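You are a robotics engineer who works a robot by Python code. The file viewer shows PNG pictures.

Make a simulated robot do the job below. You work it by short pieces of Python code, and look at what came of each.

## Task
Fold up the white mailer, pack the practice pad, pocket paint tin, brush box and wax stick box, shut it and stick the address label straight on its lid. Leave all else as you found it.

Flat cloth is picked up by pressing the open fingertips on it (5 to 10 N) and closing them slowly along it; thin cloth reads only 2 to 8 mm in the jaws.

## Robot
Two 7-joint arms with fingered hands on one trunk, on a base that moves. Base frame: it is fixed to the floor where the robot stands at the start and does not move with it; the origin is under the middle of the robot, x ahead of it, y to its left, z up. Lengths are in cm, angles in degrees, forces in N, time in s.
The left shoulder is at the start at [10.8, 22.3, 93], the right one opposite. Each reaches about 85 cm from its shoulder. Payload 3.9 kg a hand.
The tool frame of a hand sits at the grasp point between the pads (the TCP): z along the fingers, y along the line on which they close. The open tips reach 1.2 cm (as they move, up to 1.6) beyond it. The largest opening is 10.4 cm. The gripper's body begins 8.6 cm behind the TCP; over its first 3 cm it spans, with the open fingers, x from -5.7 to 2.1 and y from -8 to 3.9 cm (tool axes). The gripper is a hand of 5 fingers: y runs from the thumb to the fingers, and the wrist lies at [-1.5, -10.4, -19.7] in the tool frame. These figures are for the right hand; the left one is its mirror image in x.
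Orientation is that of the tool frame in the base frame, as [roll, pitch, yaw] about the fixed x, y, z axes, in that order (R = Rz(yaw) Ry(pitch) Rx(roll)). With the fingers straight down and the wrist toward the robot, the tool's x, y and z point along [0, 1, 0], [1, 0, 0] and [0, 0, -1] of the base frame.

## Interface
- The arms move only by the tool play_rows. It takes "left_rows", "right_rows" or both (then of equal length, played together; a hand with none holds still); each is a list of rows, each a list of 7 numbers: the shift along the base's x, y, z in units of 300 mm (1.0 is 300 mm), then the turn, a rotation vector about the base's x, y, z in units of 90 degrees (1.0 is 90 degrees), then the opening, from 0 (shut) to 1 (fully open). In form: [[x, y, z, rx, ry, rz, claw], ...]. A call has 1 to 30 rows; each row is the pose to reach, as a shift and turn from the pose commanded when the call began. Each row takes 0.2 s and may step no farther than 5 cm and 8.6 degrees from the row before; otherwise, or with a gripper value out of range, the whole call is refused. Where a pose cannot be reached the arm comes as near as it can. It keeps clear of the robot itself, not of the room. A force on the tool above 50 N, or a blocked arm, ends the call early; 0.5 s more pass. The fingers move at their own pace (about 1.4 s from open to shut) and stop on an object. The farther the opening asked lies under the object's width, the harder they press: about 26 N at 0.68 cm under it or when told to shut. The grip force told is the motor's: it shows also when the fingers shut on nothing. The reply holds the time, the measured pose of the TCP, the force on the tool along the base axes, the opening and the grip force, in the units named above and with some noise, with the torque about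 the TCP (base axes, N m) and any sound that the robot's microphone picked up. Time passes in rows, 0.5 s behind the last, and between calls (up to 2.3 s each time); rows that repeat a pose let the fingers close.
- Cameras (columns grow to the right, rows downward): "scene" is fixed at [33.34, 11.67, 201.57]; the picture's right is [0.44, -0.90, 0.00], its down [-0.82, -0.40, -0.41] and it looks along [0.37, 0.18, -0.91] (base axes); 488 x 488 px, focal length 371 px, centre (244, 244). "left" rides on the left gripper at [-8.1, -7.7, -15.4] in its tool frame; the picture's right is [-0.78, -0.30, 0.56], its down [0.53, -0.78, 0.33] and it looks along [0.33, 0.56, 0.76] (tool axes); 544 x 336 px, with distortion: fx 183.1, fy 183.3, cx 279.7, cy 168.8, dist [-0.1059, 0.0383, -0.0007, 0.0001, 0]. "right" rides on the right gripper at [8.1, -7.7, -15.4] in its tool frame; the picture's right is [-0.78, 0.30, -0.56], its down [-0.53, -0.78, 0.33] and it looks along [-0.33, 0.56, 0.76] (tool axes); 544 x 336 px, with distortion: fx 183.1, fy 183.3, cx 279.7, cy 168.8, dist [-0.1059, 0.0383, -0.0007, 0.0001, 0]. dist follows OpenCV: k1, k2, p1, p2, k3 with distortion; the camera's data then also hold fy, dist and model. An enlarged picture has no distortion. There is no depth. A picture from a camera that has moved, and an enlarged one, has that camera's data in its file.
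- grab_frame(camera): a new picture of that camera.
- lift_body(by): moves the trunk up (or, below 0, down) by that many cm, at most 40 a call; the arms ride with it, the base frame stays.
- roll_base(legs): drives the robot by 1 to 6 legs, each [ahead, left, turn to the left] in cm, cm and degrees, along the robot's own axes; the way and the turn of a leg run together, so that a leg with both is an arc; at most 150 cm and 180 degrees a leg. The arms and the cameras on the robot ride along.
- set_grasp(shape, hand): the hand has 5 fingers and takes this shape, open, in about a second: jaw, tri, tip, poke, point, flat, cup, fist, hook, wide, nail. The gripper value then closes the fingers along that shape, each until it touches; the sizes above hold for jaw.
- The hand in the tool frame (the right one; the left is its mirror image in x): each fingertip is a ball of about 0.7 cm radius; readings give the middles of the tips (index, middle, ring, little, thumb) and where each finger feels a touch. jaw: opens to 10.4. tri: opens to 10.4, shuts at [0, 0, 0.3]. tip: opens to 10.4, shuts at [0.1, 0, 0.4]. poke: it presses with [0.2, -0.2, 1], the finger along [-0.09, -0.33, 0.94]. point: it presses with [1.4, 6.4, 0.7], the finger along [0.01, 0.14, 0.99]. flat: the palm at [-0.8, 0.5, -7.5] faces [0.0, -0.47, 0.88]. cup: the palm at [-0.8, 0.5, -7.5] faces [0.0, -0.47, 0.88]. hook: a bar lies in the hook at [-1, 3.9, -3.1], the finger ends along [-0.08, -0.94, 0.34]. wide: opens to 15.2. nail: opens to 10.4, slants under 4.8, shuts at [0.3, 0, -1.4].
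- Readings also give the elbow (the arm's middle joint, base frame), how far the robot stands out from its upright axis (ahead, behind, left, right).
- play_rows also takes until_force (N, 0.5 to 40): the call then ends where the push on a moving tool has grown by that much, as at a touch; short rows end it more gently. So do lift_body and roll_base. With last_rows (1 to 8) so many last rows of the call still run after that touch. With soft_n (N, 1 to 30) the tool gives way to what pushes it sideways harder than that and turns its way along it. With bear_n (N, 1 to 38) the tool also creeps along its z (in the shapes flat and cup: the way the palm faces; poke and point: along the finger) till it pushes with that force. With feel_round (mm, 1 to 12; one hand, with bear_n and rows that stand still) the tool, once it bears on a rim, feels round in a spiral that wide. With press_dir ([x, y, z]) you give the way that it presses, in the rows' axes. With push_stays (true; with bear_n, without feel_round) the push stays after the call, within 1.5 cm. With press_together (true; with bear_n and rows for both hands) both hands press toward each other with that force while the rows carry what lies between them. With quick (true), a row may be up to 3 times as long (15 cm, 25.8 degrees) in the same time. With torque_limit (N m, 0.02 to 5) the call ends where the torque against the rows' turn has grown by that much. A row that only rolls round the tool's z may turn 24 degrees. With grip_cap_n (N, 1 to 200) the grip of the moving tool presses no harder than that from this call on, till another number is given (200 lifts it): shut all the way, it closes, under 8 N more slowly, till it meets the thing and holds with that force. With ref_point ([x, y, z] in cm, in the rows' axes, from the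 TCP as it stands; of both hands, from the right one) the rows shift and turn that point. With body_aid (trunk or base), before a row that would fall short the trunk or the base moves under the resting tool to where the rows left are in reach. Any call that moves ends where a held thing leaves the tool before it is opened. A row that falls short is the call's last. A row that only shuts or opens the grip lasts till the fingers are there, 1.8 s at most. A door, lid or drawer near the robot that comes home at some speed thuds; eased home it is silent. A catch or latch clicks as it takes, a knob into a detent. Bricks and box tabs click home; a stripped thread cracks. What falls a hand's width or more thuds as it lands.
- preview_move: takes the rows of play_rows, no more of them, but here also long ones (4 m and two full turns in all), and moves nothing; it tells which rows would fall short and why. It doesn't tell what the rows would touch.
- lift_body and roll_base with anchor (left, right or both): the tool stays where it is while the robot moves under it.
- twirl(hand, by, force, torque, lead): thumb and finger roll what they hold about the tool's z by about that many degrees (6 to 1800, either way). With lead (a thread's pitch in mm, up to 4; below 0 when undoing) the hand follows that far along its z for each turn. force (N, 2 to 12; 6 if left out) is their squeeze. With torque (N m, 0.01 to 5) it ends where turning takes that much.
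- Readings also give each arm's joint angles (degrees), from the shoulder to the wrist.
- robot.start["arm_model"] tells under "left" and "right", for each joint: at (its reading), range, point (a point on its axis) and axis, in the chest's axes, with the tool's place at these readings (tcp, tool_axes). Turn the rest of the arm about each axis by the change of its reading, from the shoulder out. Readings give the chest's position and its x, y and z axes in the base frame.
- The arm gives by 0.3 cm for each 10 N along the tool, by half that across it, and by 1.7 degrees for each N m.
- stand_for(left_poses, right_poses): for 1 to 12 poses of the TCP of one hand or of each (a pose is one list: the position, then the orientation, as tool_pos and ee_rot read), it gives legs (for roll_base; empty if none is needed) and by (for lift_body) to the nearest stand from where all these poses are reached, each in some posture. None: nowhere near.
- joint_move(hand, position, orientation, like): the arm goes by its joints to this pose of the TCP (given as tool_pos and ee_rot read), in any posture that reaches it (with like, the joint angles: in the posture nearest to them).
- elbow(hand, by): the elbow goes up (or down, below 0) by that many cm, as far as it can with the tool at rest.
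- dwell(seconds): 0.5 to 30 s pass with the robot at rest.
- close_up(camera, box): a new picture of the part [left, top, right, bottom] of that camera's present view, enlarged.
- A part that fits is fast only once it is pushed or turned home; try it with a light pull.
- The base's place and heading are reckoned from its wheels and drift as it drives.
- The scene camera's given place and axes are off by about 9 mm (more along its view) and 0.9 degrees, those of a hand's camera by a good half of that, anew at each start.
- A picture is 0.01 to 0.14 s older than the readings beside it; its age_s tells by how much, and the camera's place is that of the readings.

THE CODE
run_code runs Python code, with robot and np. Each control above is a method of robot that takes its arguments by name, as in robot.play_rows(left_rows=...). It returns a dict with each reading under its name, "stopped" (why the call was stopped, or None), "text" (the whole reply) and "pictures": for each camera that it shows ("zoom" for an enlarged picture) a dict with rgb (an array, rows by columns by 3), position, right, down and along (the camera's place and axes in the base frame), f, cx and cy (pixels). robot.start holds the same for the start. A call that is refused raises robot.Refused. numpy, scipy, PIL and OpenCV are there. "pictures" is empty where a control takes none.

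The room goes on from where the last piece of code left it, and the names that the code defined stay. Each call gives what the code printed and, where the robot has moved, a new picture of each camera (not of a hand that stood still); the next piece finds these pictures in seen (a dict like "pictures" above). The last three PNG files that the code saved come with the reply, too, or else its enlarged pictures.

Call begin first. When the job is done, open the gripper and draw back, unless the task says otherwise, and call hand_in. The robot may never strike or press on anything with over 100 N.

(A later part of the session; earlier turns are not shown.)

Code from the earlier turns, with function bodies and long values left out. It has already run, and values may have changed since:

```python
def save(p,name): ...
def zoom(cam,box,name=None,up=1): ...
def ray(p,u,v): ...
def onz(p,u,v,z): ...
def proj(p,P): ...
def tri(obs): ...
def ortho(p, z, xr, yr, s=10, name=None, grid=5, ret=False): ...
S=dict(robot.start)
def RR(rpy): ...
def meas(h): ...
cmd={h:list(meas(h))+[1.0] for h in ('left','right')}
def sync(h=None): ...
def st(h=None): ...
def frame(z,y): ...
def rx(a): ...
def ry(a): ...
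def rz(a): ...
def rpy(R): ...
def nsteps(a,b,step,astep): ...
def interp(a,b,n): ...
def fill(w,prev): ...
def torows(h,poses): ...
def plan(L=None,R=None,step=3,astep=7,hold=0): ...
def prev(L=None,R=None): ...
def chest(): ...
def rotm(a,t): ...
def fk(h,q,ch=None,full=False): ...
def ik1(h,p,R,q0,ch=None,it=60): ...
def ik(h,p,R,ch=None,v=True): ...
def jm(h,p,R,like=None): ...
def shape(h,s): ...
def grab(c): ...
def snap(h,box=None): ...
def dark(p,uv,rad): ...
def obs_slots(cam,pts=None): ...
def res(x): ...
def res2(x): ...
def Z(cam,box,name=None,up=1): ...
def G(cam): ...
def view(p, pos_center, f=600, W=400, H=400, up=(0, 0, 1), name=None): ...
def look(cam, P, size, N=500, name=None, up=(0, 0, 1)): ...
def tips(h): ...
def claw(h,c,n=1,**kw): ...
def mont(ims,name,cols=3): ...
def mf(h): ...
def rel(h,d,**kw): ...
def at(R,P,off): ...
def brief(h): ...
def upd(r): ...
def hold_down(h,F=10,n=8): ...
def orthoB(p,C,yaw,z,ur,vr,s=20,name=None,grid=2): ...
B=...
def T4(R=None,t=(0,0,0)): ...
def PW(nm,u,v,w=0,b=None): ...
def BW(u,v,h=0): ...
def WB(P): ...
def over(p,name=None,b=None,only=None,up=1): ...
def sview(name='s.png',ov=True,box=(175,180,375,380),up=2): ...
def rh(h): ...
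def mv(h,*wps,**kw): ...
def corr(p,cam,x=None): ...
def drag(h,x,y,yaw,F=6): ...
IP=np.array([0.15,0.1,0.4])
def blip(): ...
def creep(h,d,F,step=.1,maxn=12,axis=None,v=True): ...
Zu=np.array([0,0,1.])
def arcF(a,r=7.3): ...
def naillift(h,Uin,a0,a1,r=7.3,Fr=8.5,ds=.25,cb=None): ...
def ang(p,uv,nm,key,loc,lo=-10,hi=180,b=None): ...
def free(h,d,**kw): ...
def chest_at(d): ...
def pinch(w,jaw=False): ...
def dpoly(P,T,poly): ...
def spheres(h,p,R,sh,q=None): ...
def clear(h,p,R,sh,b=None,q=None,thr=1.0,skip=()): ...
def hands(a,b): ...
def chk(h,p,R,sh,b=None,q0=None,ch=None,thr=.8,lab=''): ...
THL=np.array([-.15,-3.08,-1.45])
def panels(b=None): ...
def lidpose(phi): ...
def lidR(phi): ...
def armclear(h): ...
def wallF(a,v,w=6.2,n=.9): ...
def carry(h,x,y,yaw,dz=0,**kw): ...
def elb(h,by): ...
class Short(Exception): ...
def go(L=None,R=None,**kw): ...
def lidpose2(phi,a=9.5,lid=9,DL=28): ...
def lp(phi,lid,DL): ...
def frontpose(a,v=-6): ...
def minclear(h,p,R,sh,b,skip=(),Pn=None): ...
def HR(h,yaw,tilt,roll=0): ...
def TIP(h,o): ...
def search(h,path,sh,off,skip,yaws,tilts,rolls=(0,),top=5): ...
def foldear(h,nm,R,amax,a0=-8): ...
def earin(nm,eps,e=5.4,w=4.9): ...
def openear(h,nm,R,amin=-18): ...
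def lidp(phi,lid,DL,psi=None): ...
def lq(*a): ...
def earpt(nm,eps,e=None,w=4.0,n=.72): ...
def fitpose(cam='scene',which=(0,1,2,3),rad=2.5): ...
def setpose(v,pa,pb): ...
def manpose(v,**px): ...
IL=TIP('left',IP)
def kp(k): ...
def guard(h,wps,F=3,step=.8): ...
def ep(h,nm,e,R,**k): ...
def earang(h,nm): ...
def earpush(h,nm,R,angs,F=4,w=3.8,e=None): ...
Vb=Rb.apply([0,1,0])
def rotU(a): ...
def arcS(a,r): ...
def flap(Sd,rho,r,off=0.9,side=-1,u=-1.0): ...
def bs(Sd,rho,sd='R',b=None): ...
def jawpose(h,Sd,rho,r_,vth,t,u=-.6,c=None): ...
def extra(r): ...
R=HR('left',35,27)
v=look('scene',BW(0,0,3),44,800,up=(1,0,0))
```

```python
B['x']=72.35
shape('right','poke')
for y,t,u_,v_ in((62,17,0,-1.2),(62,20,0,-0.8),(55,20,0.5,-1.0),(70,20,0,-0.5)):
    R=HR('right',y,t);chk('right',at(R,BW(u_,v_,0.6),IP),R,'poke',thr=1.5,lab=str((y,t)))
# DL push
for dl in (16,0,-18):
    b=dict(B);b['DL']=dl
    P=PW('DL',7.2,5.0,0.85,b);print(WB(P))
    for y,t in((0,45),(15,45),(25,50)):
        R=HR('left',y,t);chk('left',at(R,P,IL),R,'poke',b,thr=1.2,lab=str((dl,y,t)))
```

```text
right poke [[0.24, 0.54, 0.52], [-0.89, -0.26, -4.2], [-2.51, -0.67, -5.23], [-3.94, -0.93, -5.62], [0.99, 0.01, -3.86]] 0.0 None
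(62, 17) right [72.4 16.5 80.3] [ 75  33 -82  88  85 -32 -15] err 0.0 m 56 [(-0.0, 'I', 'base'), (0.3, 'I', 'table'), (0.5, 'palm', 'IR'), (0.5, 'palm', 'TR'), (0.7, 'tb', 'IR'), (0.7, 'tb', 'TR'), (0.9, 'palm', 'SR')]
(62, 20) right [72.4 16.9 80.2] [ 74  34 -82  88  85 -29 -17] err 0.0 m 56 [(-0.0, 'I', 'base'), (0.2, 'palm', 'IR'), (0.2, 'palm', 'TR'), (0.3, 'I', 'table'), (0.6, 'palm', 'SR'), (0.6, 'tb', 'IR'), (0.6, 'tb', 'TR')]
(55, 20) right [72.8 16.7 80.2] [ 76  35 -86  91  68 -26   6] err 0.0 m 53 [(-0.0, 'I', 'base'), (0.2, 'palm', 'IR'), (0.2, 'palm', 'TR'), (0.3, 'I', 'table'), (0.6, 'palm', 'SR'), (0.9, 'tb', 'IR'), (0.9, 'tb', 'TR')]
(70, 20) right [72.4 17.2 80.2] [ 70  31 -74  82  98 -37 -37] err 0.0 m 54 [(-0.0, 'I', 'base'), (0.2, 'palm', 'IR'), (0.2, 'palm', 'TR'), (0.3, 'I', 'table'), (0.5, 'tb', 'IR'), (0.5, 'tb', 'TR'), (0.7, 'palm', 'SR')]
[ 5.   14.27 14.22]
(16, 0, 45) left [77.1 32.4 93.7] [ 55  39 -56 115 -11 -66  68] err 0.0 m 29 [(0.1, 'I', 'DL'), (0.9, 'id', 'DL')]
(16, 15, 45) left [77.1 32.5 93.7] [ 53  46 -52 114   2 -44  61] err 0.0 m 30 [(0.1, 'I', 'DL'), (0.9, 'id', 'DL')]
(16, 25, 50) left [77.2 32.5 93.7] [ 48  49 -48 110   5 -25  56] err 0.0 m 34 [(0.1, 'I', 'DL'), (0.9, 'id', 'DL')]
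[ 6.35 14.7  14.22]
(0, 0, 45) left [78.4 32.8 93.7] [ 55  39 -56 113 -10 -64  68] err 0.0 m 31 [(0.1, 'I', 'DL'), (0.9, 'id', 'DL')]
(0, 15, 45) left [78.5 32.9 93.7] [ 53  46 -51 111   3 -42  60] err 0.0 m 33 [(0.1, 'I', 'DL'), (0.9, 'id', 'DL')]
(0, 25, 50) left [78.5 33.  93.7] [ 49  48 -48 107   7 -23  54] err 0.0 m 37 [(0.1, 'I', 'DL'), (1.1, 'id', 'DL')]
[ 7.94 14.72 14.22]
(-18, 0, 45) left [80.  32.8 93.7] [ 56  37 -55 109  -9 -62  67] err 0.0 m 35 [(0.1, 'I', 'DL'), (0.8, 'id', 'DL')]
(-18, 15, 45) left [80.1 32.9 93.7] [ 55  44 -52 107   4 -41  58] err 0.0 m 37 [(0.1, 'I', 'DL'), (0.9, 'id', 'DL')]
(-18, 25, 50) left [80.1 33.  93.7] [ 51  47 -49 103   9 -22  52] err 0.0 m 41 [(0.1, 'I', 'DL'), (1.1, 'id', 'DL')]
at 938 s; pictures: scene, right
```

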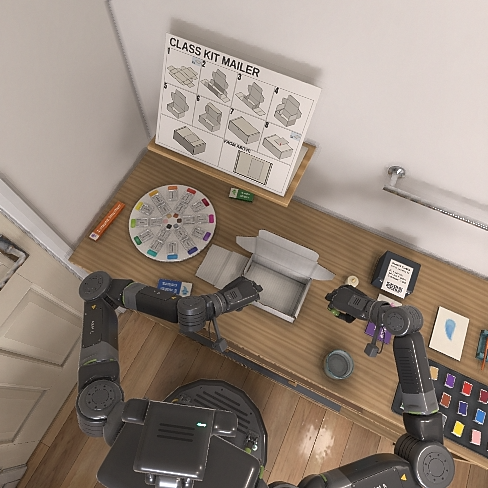

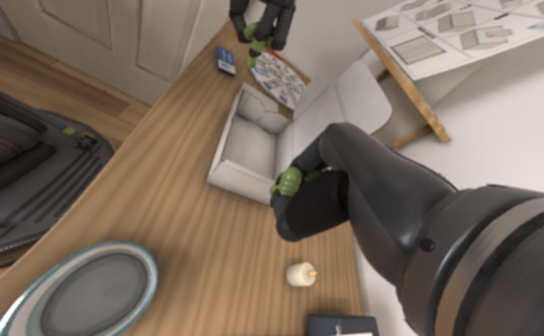

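```python
RL=HR('left',10,45)
mv('left',(at(RL,BW(-4,16,17),IL),RL),v=False)
R=HR('right',62,15)
mv('right',(at(R,BW(0,-0.8,15),IP),R),(at(R,BW(0,-0.8,8),IP),R),v=False)
ok=guard('right',[(at(R,BW(0,-0.8,0.2),IP),R)],F=3,step=1)
hold_down('right',17);print(S['right_fingertips'],S['right_elbow'])
v=look('scene',BW(0,0,3),44,700,up=(1,0,0));over(v,'b.png')
v=look('left',BW(3,10,10),30,700);over(v,'a.png',only=['DL','lid','K','KL','FL'])
```

```text
right tcp [72.2  17.08 80.21] idx [71.98 17.26 79.92] thb [71.01 16.23 84.09] F [0.1 0.6 1.4] touch [[0.52, 0.33, 1.13], None, None, None, None]
GUARD stopped in row 9 (right hand): the force on the tool changed
None
right tcp [72.34 17.08 80.25] idx [72.12 17.26 79.96] thb [71.11 16.18 84.11] F [-1.58 -0.38 14.35] touch [[0.55, 0.29, 1.22], None, None, None, None]
[[0.28, -0.02, 0.29], [-0.95, -0.27, -4.62], [-2.45, -0.69, -5.44], [-3.77, -0.92, -6.09], [0.64, -0.27, -4.09]] [47.7, -20.36, 101.35]
at 949 s; pictures: scene, right, left, b.png, a.png
```

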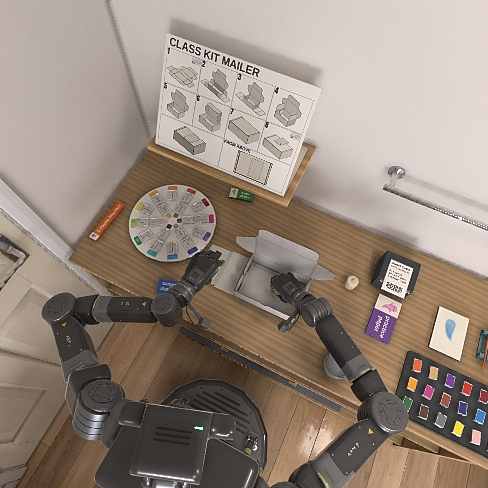

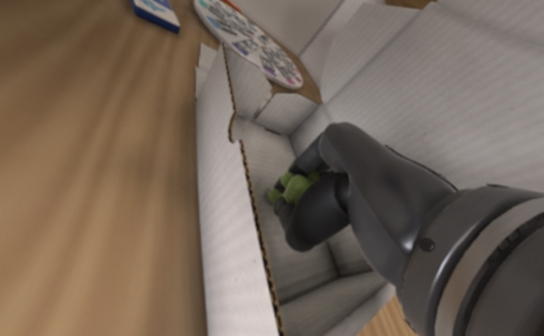

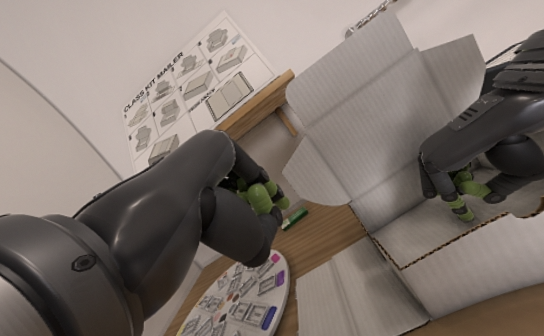

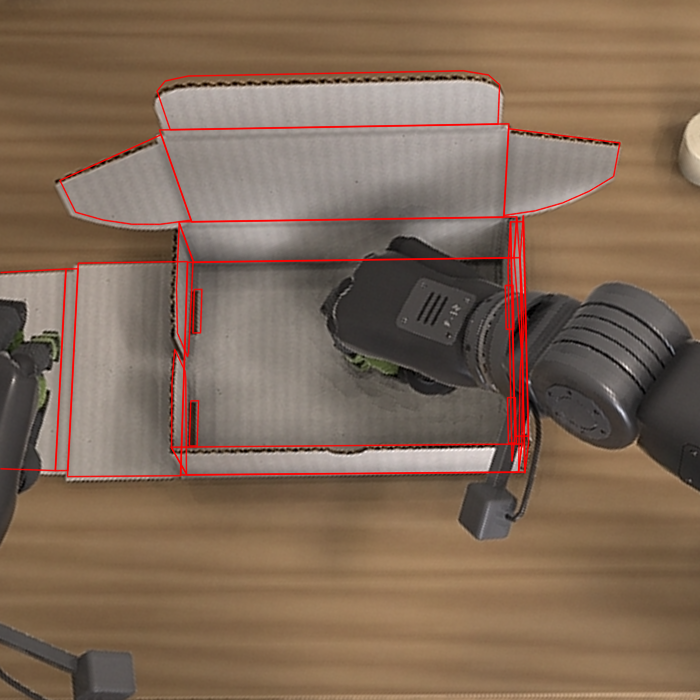

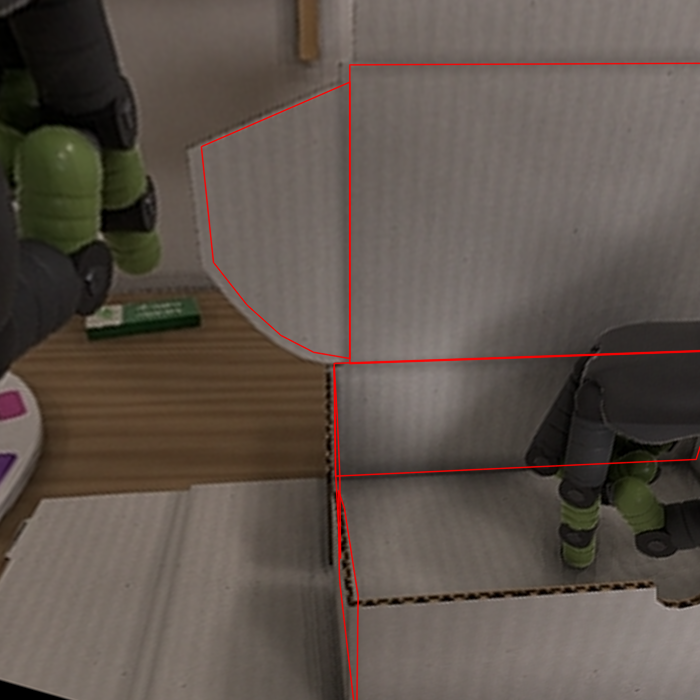

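```python
RL=HR('left',10,48)
mv('left',(at(RL,BW(3,14.2,12.2),IL),RL),v=False)
ok=guard('left',[(at(RL,BW(8.3,14.1,12.2),IL),RL)],F=5,step=.8)
v=look('scene',BW(6,8,12),26,600,up=(1,0,0));over(v,'a.png',only=['DL','lid','K','tuck'])
mv('left',(at(RL,BW(2,15.2,12.6),IL),RL),step=1.5,hold=2,v=False)
b=dict(B);b['DL']=0
v=look('scene',BW(6,8,12),26,600,up=(1,0,0));over(v,'b.png',b,only=['DL','lid','K','tuck'])
```

```text
left tcp [80.38 32.26 92.07] idx [80.38 31.99 91.76] thb [77.09 32.27 94.64] F [-2.1 -0.2 -0.1] touch [[-0.47, 0.17, 1.04], None, None, None, None]
at 955 s; pictures: scene, left, a.png, b.png
```

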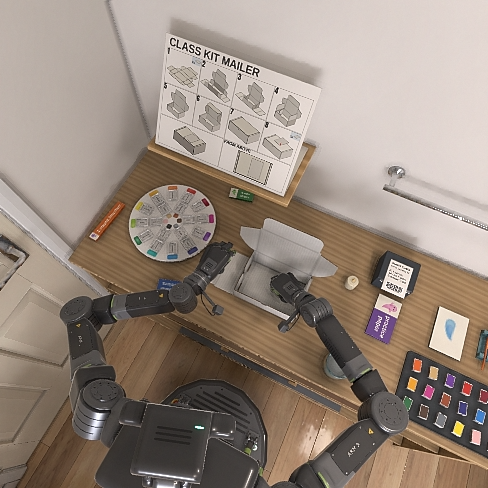

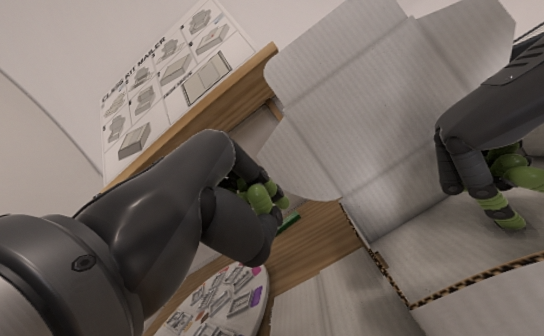

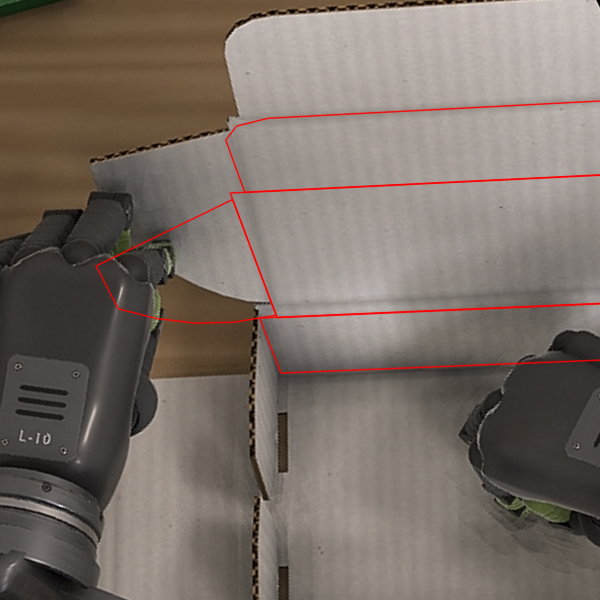

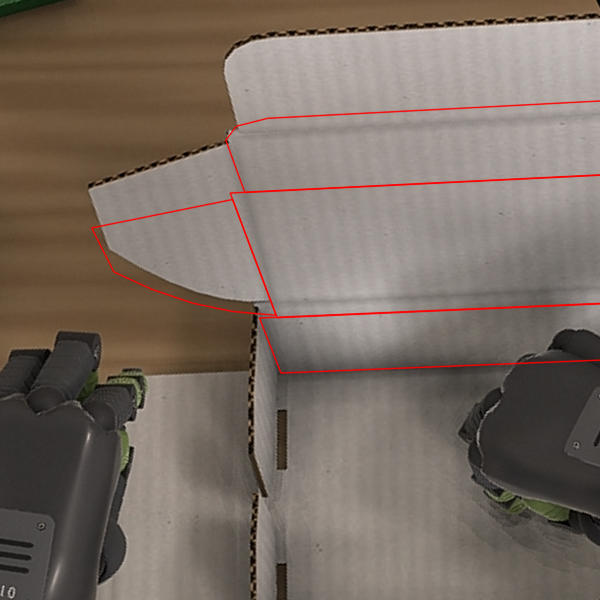

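```python
B['K']=84.5;B['lid']=-1;B['DL']=7
RL=HR('left',10,48)
mv('left',(at(RL,BW(-3,20,15),IL),RL),v=False)
RN=HR('left',96,1.8)
mv('left',(BW(-1,24,12),RN),v=False);st('left')
shape('left','nail');claw('left',0.45,3);print(S['left_fingertips'])
chk('left',at(RN,BW(-0.6,27.6,.8),THL),RN,'nail',thr=1.5)
mv('left',(at(RN,BW(-0.6,27.5,2.2),THL),RN),hold=2,v=False);brief('left');print(S['left_elbow'],S['left_joint angles'])
v=look('left',BW(-1,25,0),16,700);over(v,'a.png',only=['IL','TL','SL'])
v=look('scene',BW(0,16,3),36,700,up=(1,0,0));over(v,'b.png')
```

```text
left p [71.43, 42.07, 91.47] r [178.2, 0.0, -6.5] F [-0.1, 0.2, 0.0] w 0.0 g 0.1 j [94, 44, -84, 65, 124, -84, -77]
left nail [[-0.02, 5.79, 0.27], [0.93, -0.24, -4.67], [2.46, -0.69, -5.45], [3.53, -0.88, -6.21], [0.06, -5.64, 0.32]] 9.86 None
[[-0.04, 3.11, -1.38], [0.86, -0.39, -4.71], [2.46, -0.69, -5.45], [3.73, -0.82, -6.15], [-0.1, -3.08, -1.41]]
 left [71.7 42.5 78.7] [ 75  40 -71  57 113 -81 -86] err 0.0 m 34 [(0.2, 'I', 'IL'), (0.3, 'T', 'table'), (0.5, 'I', 'table'), (1.0, 'T', 'IL'), (1.2, 'ti', 'table'), (1.4, 'id', 'IL')]
left tcp [71.66 42.35 80.33] idx [71.27 39.31 81.81] thb [71.91 45.46 81.64] F [ 0.11  0.05 -0.55] touch None
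[45.4, 60.52, 104.52] [84.9, 42.3, -87.7, 60.4, 124.6, -75.7, -86.5]
at 966 s; pictures: scene, left, a.png, b.png
```

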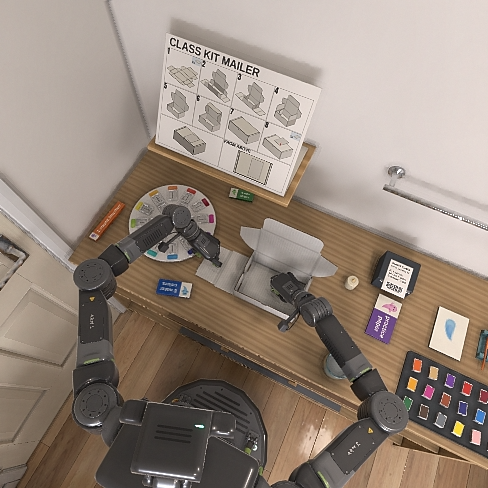

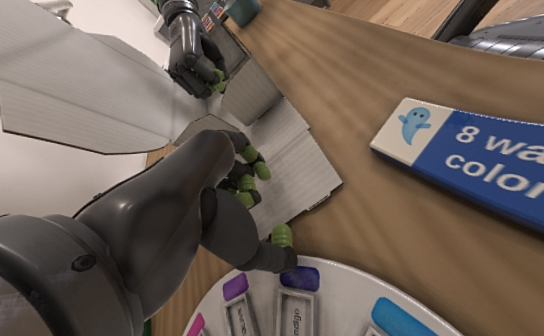

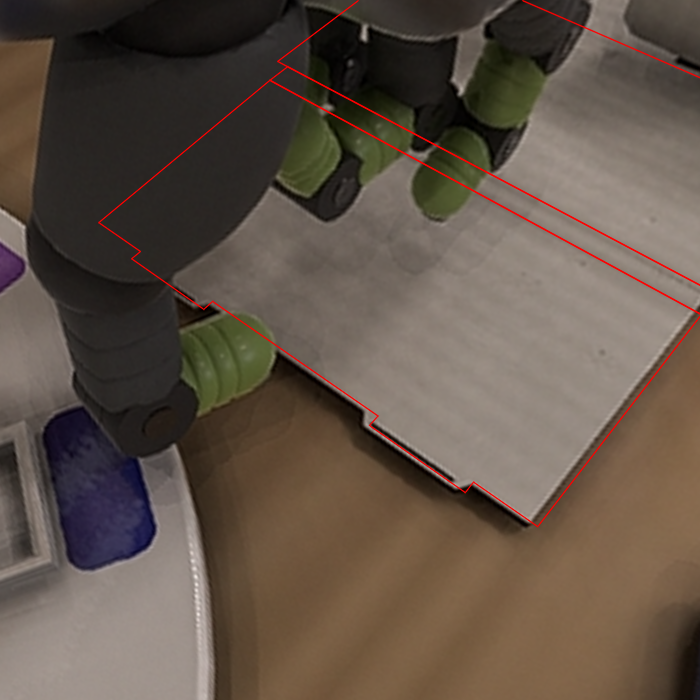

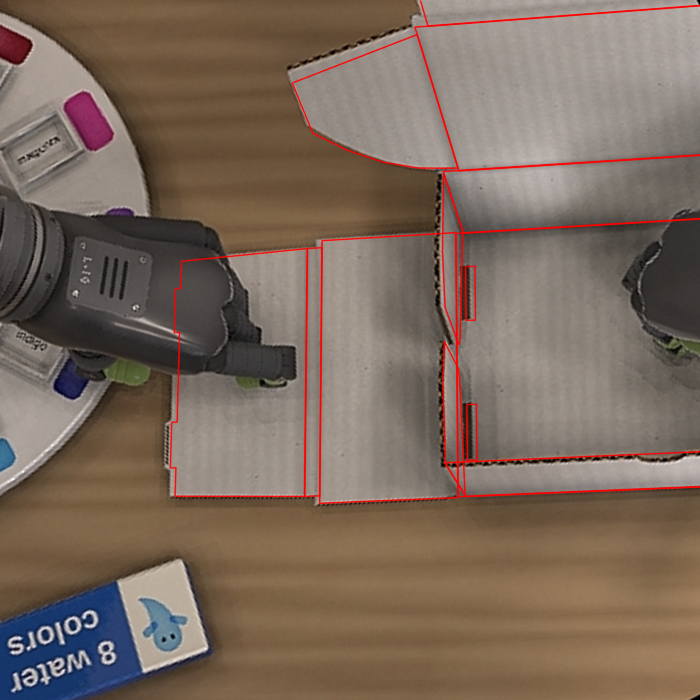

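```python
mv('left',(at(RN,BW(-1.2,27.15,1.6),THL),RN),hold=1,v=False)
f=creep('left',[0,0,-1],1.5,step=.15,maxn=9)
print(WB(tips('left')[4]),WB(tips('left')[0]),cmd['left'][0])
```

```text
left tcp [70.89 41.98 79.06] idx [70.51 38.93 80.53] thb [71.11 45.15 80.48] F [ 0.02 -0.83  1.95] touch [None, None, None, None, [0.31, -5.42, -1.46]]
[-1.38 27.14  1.18] [-1.95 20.92  1.23] [71.1  42.03 78.8 ]
at 970 s; pictures: scene, left
```

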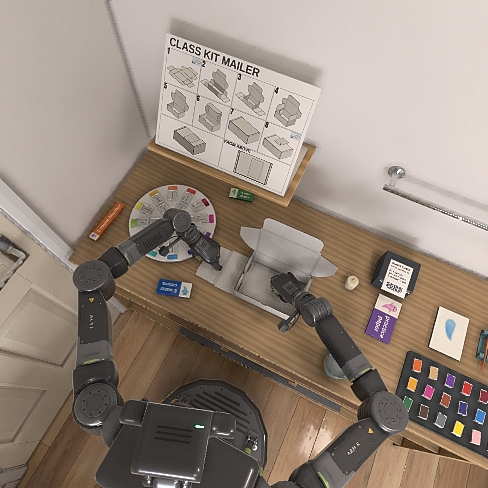

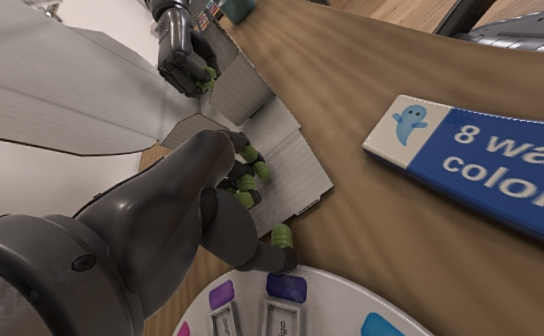

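```python
rel('left',[0,0,.7],v=False)
RN=HR('left',91,1.8)
mv('left',(at(RN,BW(-1.7,26.95,1.6),THL),RN),hold=2,v=False)
f=creep('left',[0,0,-1],1.5,step=.15,maxn=10)
print(WB(tips('left')[4]),WB(tips('left')[0]),cmd['left'][0])
v=look('left',BW(-2,26,0),9,700);over(v,'a.png',only=['IL','TL','SL'])
```

```text
left tcp [70.78 41.92 78.65] idx [70.68 38.92 80.21] thb [70.76 45.09 79.96] F [-0.7  -0.7   2.95] touch [[-0.47, 2.64, -0.57], None, None, None, [0.55, -5.88, -1.86]]
[-1.73 27.09  0.66] [-1.78 20.91  0.91] [70.87 41.83 78.35]
at 979 s; pictures: scene, left, a.png
```

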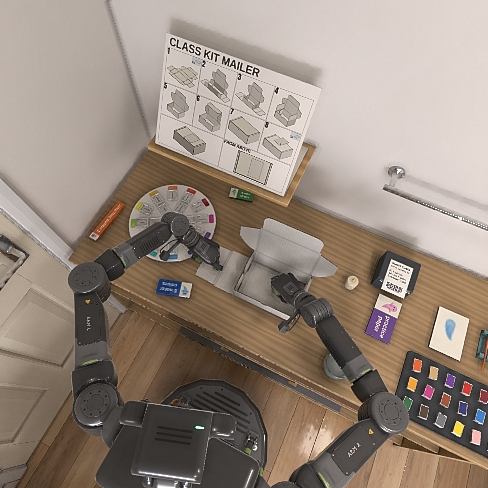

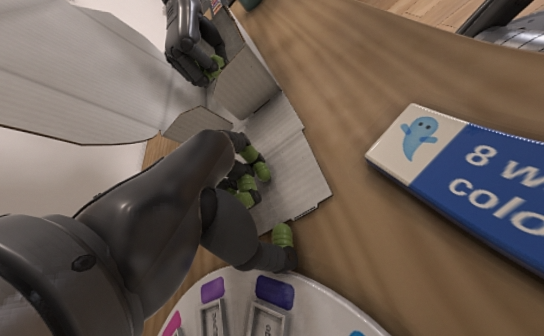

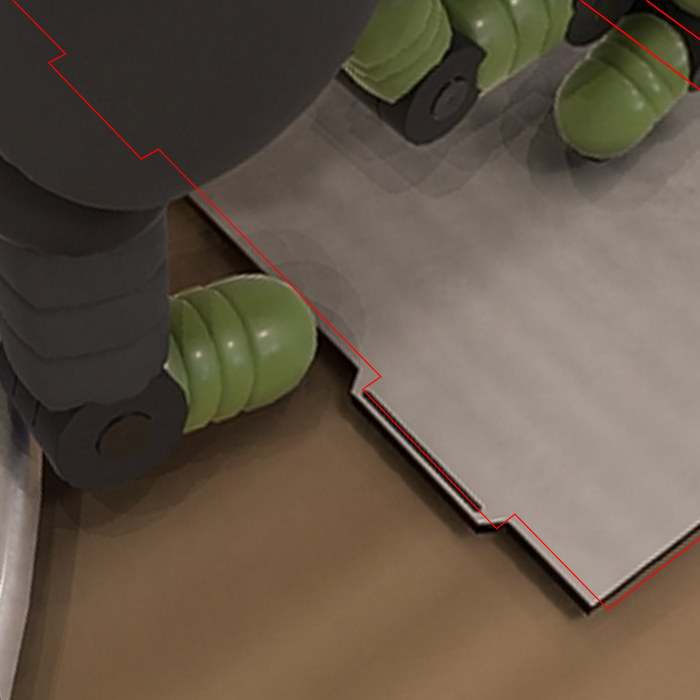

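```python
for i in range(10):
    rel('left',-Vb*0.12,hold=2,v=False);f=mf('left')
    print(S['left_tool_pos'],f,S.get('left_touch'))
    if f[1]>5.5: break
brief('right')
```

```text
[70.76, 41.8, 78.54] [-1.72 -0.29  4.36] [[-0.47, 2.69, -0.52], None, None, None, [0.69, -5.96, -1.84]]
[70.78, 41.68, 78.51] [-1.07  1.32  4.18] [[-0.34, 2.68, -0.69], None, None, None, None]
[70.77, 41.63, 78.55] [-0.16  1.47  4.39] [[-0.33, 2.63, -0.64], None, None, None, None]
[70.85, 41.51, 78.72] [0.37 2.32 4.69] [[-0.4, 2.72, -0.55], None, None, None, None]
[70.7, 41.34, 78.53] [-0.22  1.77  4.21] [[-0.41, 2.92, -0.59], None, None, None, [0.3, -2.63, -0.71]]
[70.83, 41.34, 78.59] [-0.14  2.76  4.82] [[-0.44, 2.78, -0.64], None, None, None, [0.29, -2.71, -0.6]]
[70.84, 41.33, 78.59] [-0.21  4.17  5.04] [[-0.42, 2.76, -0.65], None, None, None, [0.16, -2.63, -0.56]]
[70.86, 41.32, 78.64] [-0.21  7.12  4.61] [[-0.38, 2.82, -0.62], None, None, None, [0.16, -2.6, -0.56]]
right tcp [72.42 16.94 80.22] idx [72.4  17.37 79.92] thb [71.25 15.95 84.14] F [-3.9  -5.5  17.23] touch [[0.36, 0.72, 1.03], None, None, None, None]
at 987 s; pictures: scene, left
```

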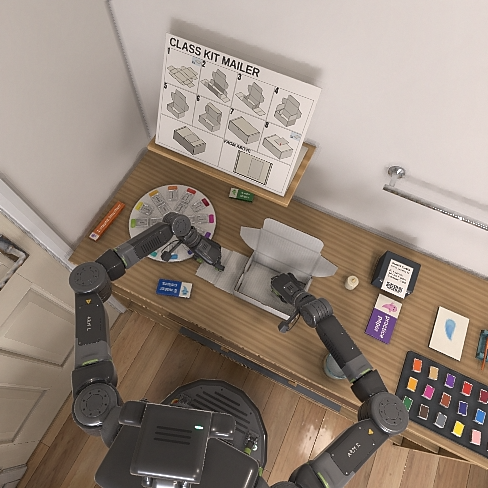

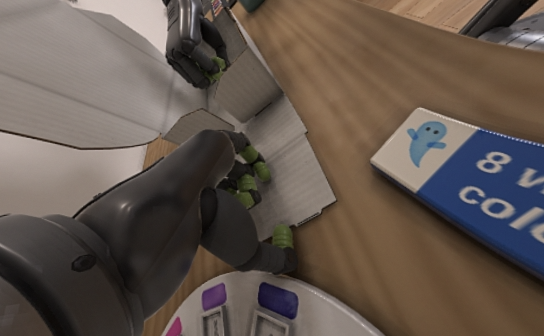

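```python
for i in range(3):
    rel('left',Zu*0.09-Vb*0.03,hold=2,v=False);f=mf('left')
    print(S['left_tool_pos'],f,S.get('left_touch'))
    if f[2]<1.2: break
if f[1]<6: 
    rel('left',-Vb*0.08,hold=2,v=False);f=mf('left');print(f)
if f[1]>5.3 and S['left_touch'][4] is not None:
    p0,R0,c0=cmd['left'];p0=p0.copy()
    HcL=BW(0,18.65,-0.13)
    wps=[(HcL+rotU(a).apply(p0-HcL),rotU(a)*R0,c0) for a in (2,5,9)]
    p9,R9,_=wps[-1]
    def arcL(a,r): return -Vb*r*(1-np.cos(np.radians(a)))+Zu*r*np.sin(np.radians(a))
    for a,r in ((14,7.3),(20,7.3),(28,7.3),(37,7.25),(47,7.2),(58,7.15),(72,7.1)):
        wps.append((p9+arcL(a,r)-arcL(9,7.3),R9,c0))
    r=mv('left',*wps,hold=2,v=False);brief('left');brief('right')
    b=bs(0,72,'L')
    v=look('scene',BW(0,14,3),36,600,up=(1,0,0));over(v,'b.png',b,only=['SL','TL','IL','base'])
    v=look('right',BW(0,16,4),30,600);over(v,'c.png',b,only=['SL','TL','IL'])
```

```text
[70.79, 41.29, 78.61] [0.22 7.76 3.13] [[-0.36, 2.86, -0.57], None, None, None, [0.15, -2.59, -0.62]]
[70.81, 41.28, 78.65] [0.18 7.6  2.85] [[-0.36, 2.82, -0.62], None, None, None, [0.19, -2.63, -0.63]]
[70.79, 41.3, 78.64] [1.41 7.83 1.18] [[-0.37, 2.71, -0.6], None, None, None, [0.15, -2.56, -0.75]]
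left tcp [70.71 35.97 85.36] idx [70.57 32.75 86.32] thb [70.67 38.72 87.21] F [-0.86  3.21  5.82] touch [None, None, None, None, [0.25, -2.5, -0.68]]
right tcp [72.36 16.97 80.26] idx [72.36 17.4  79.91] thb [71.18 15.97 84.18] F [-4.54 -4.51 17.21] touch [[0.42, 0.72, 1.13], None, None, None, None]
at 992 s; pictures: scene, left, b.png, c.png
```

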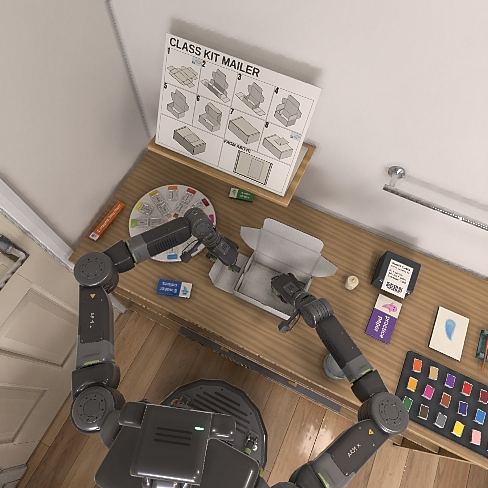

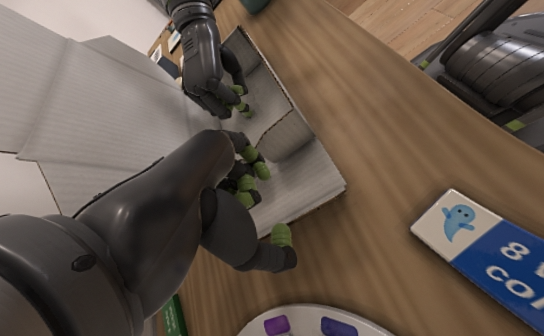

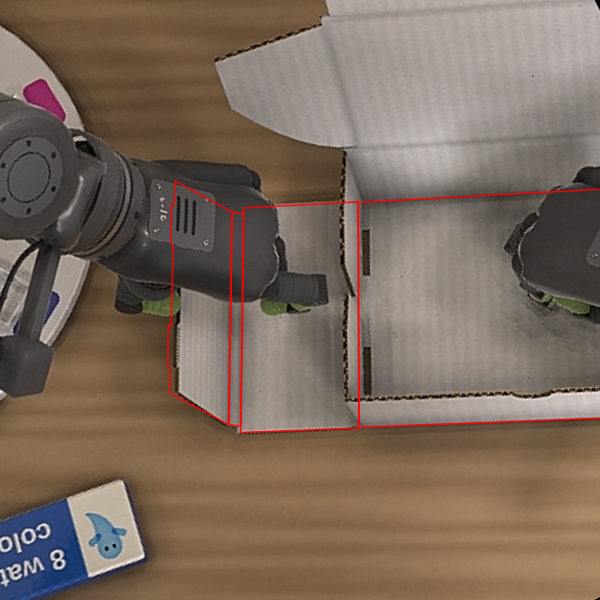

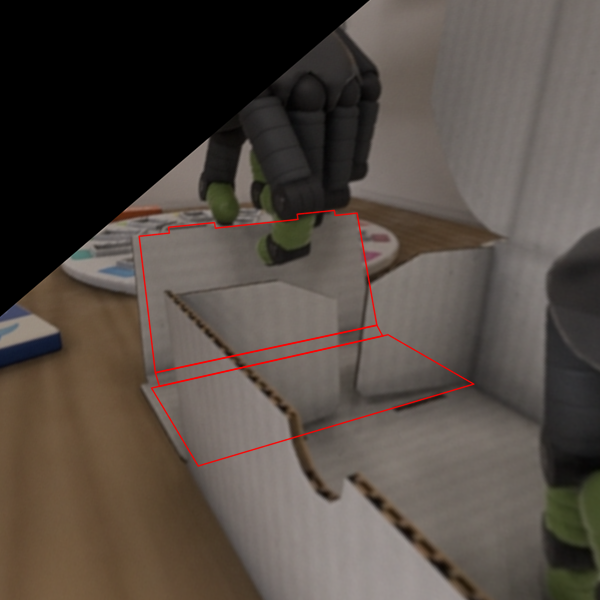

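```python
wps=[(p9+arcL(a,r)-arcL(9,7.3),R9,c0) for a,r in ((63,7.3),(54,7.5),(47,7.8),(45,8.6),(45,9.6))]
mv('left',*wps,hold=1,v=False)
R=HR('left',90,13)
mv('left',(at(R,BW(-1.5,27.2,7.5),THL),R),v=False)
b=bs(0,29,'L')
v=look('right',BW(0,20,4),26,500);over(v,'a.png',b,only=['SL','TL','IL'])
ok=guard('left',[(at(R,BW(-1.5,26.9,2.3),THL),R),(at(R,BW(-1.5,25.4,1.95),THL),R)],F=2.5)
if ok:
    wps=[]
    for Sd,rho,r_,t in [(0,28,5.7,14),(5,38,5.6,14),(15,48,5.5,14),(30,52,5.4,14),(50,55,5.3,14)]:
        R=HR('left',90,t);wps.append((at(R,flap(Sd,rho,r_,side=1,u=-1.5),THL),R))
    ok=guard('left',wps,F=6)
b=bs(50,55,'L')
v=look('scene',BW(0,10,3),36,600,up=(1,0,0));over(v,'b.png',b,only=['SL','TL','IL','base'])
v=look('right',BW(0,14,6),30,600);over(v,'c.png',b,only=['SL','TL','IL'])
```

```text
left tcp [71.07 39.98 80.5 ] idx [70.97 37.29 82.51] thb [70.98 43.26 81.15] F [-0.4 -0.6  0.6] touch None
left tcp [70.89 30.03 90.21] idx [70.8  27.38 92.27] thb [70.77 33.5  90.79] F [ 0.5  1.1 -1. ] touch [None, None, None, None, [0.18, -2.64, -0.59]]
at 1004 s; pictures: scene, left, a.png, b.png, c.png
```

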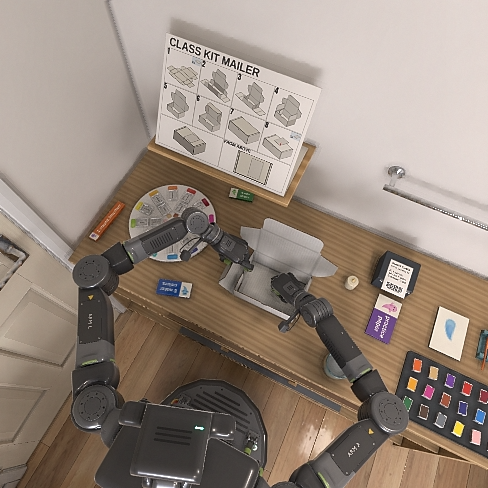

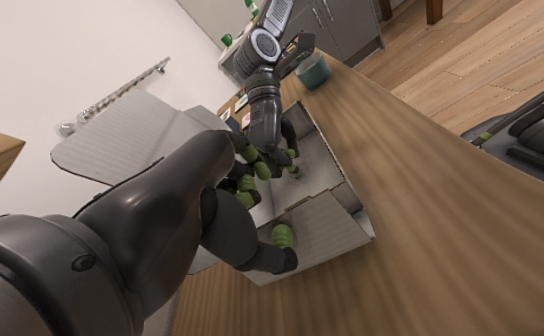

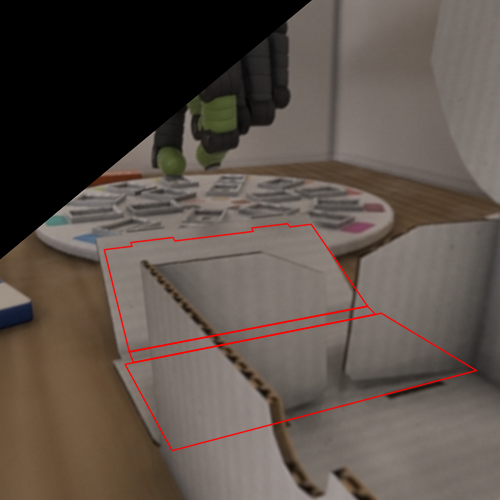

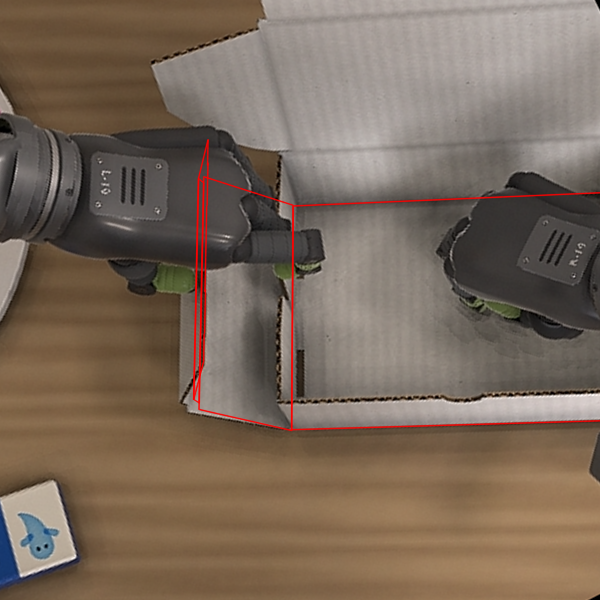

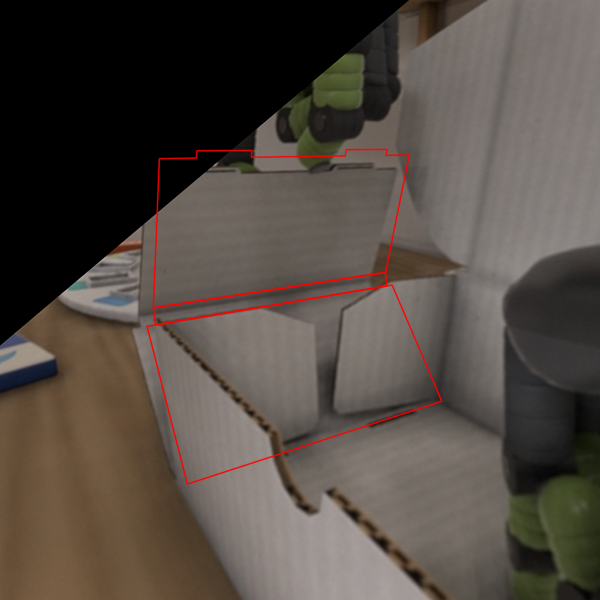

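```python
pr,Rr=meas('right')
wps=[]
for Sd,rho,r_,t in [(66,63,5.3,16),(80,65,5.2,20),(90,68,5.0,25)]:
    R=HR('left',90,t);wps.append((at(R,flap(Sd,rho,r_,side=1,u=-1.5),THL),R));print(hands((wps[-1][0],R,'nail'),(pr,Rr,'poke')))
ok=guard('left',wps,F=4)
b=bs(90,68,'L')
v=look('scene',BW(0,8,3),36,600,up=(1,0,0));over(v,'b.png',b,only=['SL','TL','IL','base'])
v=look('right',BW(0,9,6),24,600);over(v,'c.png',b,only=['SL','TL','IL'])
v=look('left',BW(0,10,6),26,600);over(v,'a.png',b,only=['SL','TL','IL'])
```

```text
(5.6, 'id', 'k1')
(3.2, 'I', 'k1')
(1.6, 'I', 'k1')
left tcp [71.01 20.71 89.74] idx [70.91 18.5  92.27] thb [70.86 24.16 89.82] F [-0.2  0.   1.6] touch [None, None, None, None, [0.31, -3.06, -0.72]]
at 1008 s; pictures: scene, left, b.png, c.png, a.png
```

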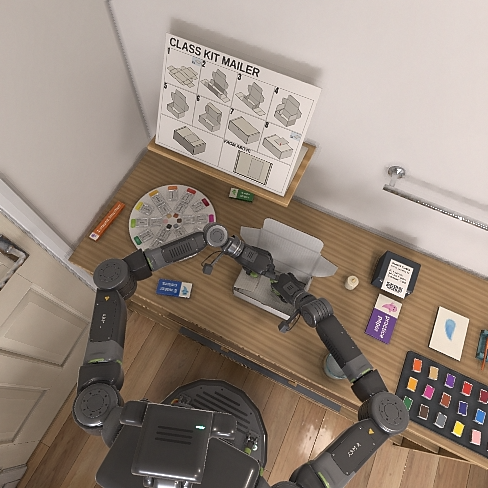

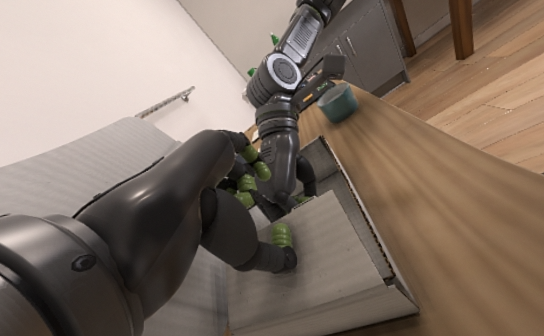

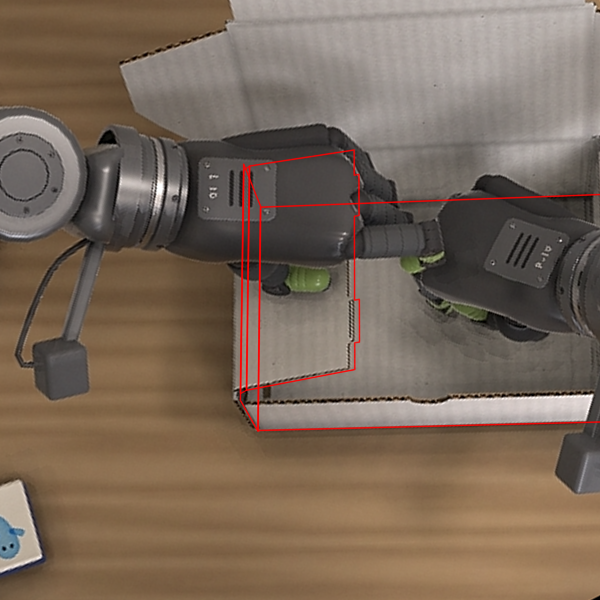

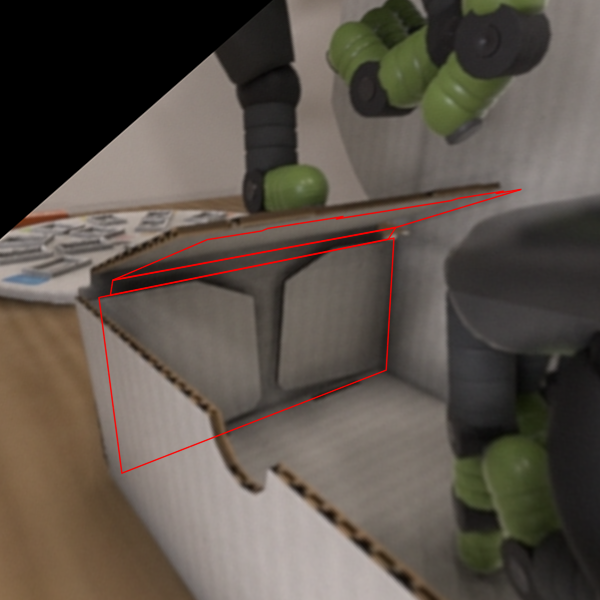

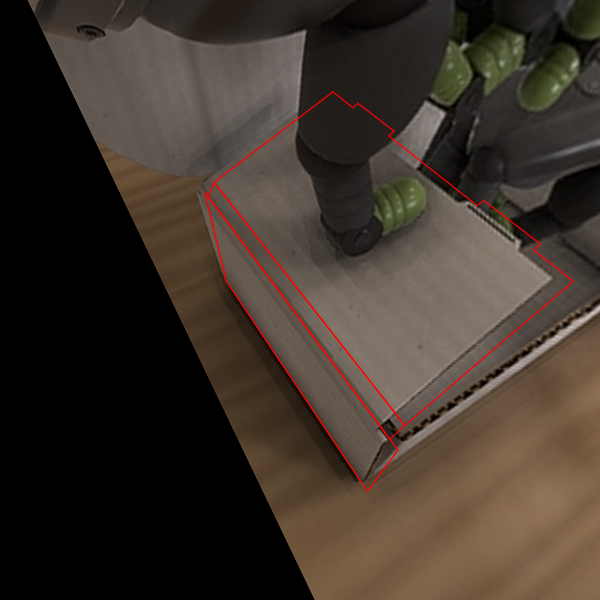

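```python
wps=[]
for Sd,rho,r_,t in [(82,54,5.2,20),(66,44,5.3,18),(50,37,5.4,16),(38,36,5.4,16)]:
    R=HR('left',90,t);wps.append((at(R,flap(Sd,rho,r_,side=1,u=-1.5),THL),R))
mv('left',*wps,step=1.5,hold=1,v=False);brief('left')
R=HR('left',90,18)
mv('left',(at(R,BW(-1.5,22,17),THL),R),v=False)
R=HR('left',90,20)
mv('left',(BW(-.8,25,17),R),v=False);st('left')
shape('left','jaw');claw('left',0.58,2);print(S['left_fingertips'],S['left_width'])
b=bs(45,30,'L')
v=look('scene',BW(0,10,3),36,600,up=(1,0,0));over(v,'b.png',b,only=['SL','TL','IL','base'])
v=look('right',BW(0,13,6),26,600);over(v,'c.png',b,only=['SL','TL','IL'])
```

```text
left tcp [70.86 34.09 88.66] idx [70.77 31.5  90.81] thb [70.89 37.55 89.24] F [ 0.1 -0.5  1.1] touch [None, None, [2.61, -0.67, -3.26], None, None]
left p [71.58, 43.01, 96.28] r [159.8, 0.0, -0.1] F [-0.5, -1.1, 0.0] w 4.77 g 0.1 j [91, 49, -76, 60, 138, -85, -79]
left jaw [[-0.55, 5.6, 0.34], [1.09, 5.5, 0.53], [2.79, 5.24, 0.27], [4.44, 4.77, -1.5], [-0.03, -5.69, 0.22]] 9.67 None
[[-0.55, 3.69, 0.42], [1.08, 3.81, 0.44], [2.83, 3.88, -0.05], [4.11, 3.6, -1.12], [0.02, -3.78, 0.32]] 5.96
at 1016 s; pictures: scene, left, b.png, c.png
```

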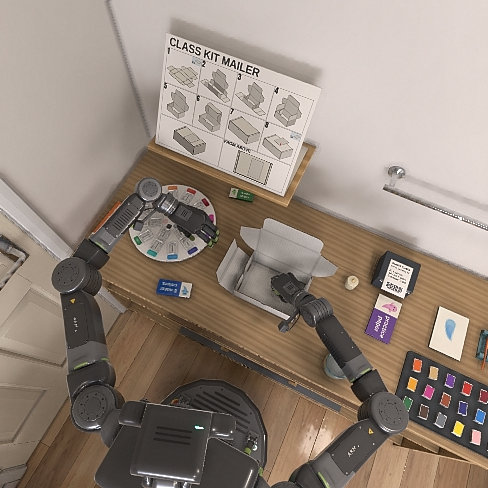

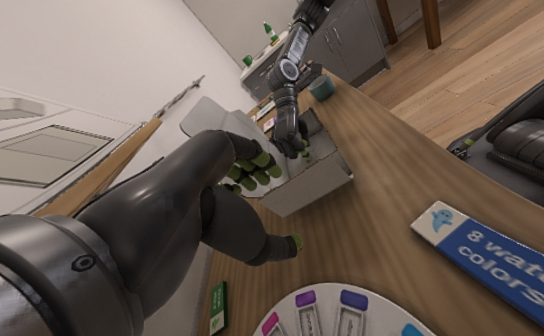

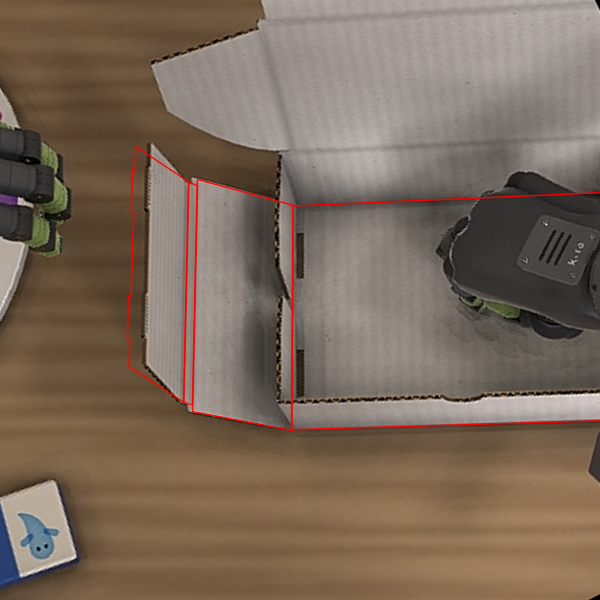

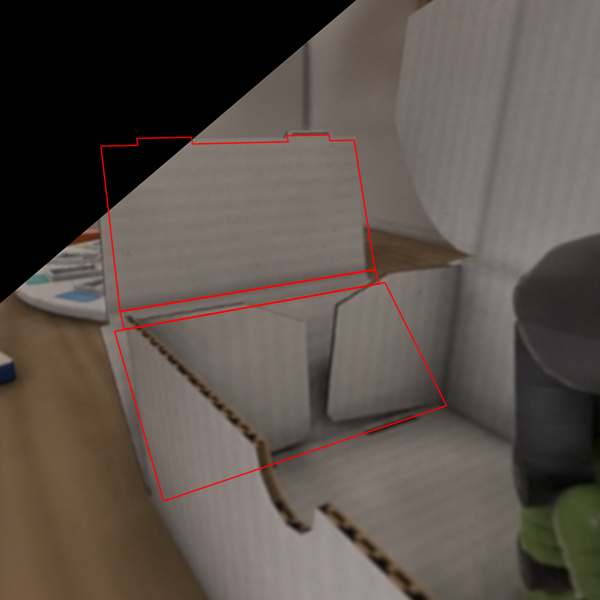

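```python
p,R,c=jawpose('left',45,36,5.3,None,20,c=.58)
mv('left',(p+2.8*Vb+4*Zu,R,c),(p+2.3*Vb,R,c),v=False)
pathL=[(45,36,5.3,20),(53,52,5.3,20),(68,60,5.3,20),(86,63,5.3,20),(90,75,5.3,20),(90,90,5.3,20),(90,102,5.2,17)]
wps=[jawpose('left',Sd,rho,r_,None,t,c=.58) for Sd,rho,r_,t in pathL]
print(hands((wps[-1][0],wps[-1][1],pinch(6,True)),(pr,Rr,'poke')))
ok=guard('left',wps,F=5)
b=bs(90,102,'L')
v=look('left',BW(0,10,6),26,600);over(v,'a.png',b,only=['SL','TL','IL'])
v=look('scene',BW(0,8,3),30,600,up=(1,0,0));over(v,'b.png',b,only=['SL','TL','IL','base'])
v=look('right',BW(0,9,5),22,600);over(v,'c.png',b,only=['SL','TL','IL'])
```

```text
(3.7, 'M', 'p2')
left tcp [71.63 26.76 86.04] idx [71.06 23.11 86.74] thb [71.67 30.27 84.61] F [-0.2 -0.3  1.3] touch [None, [1.06, 3.81, 1.16], None, None, None]
at 1025 s; pictures: scene, left, a.png, b.png, c.png
```

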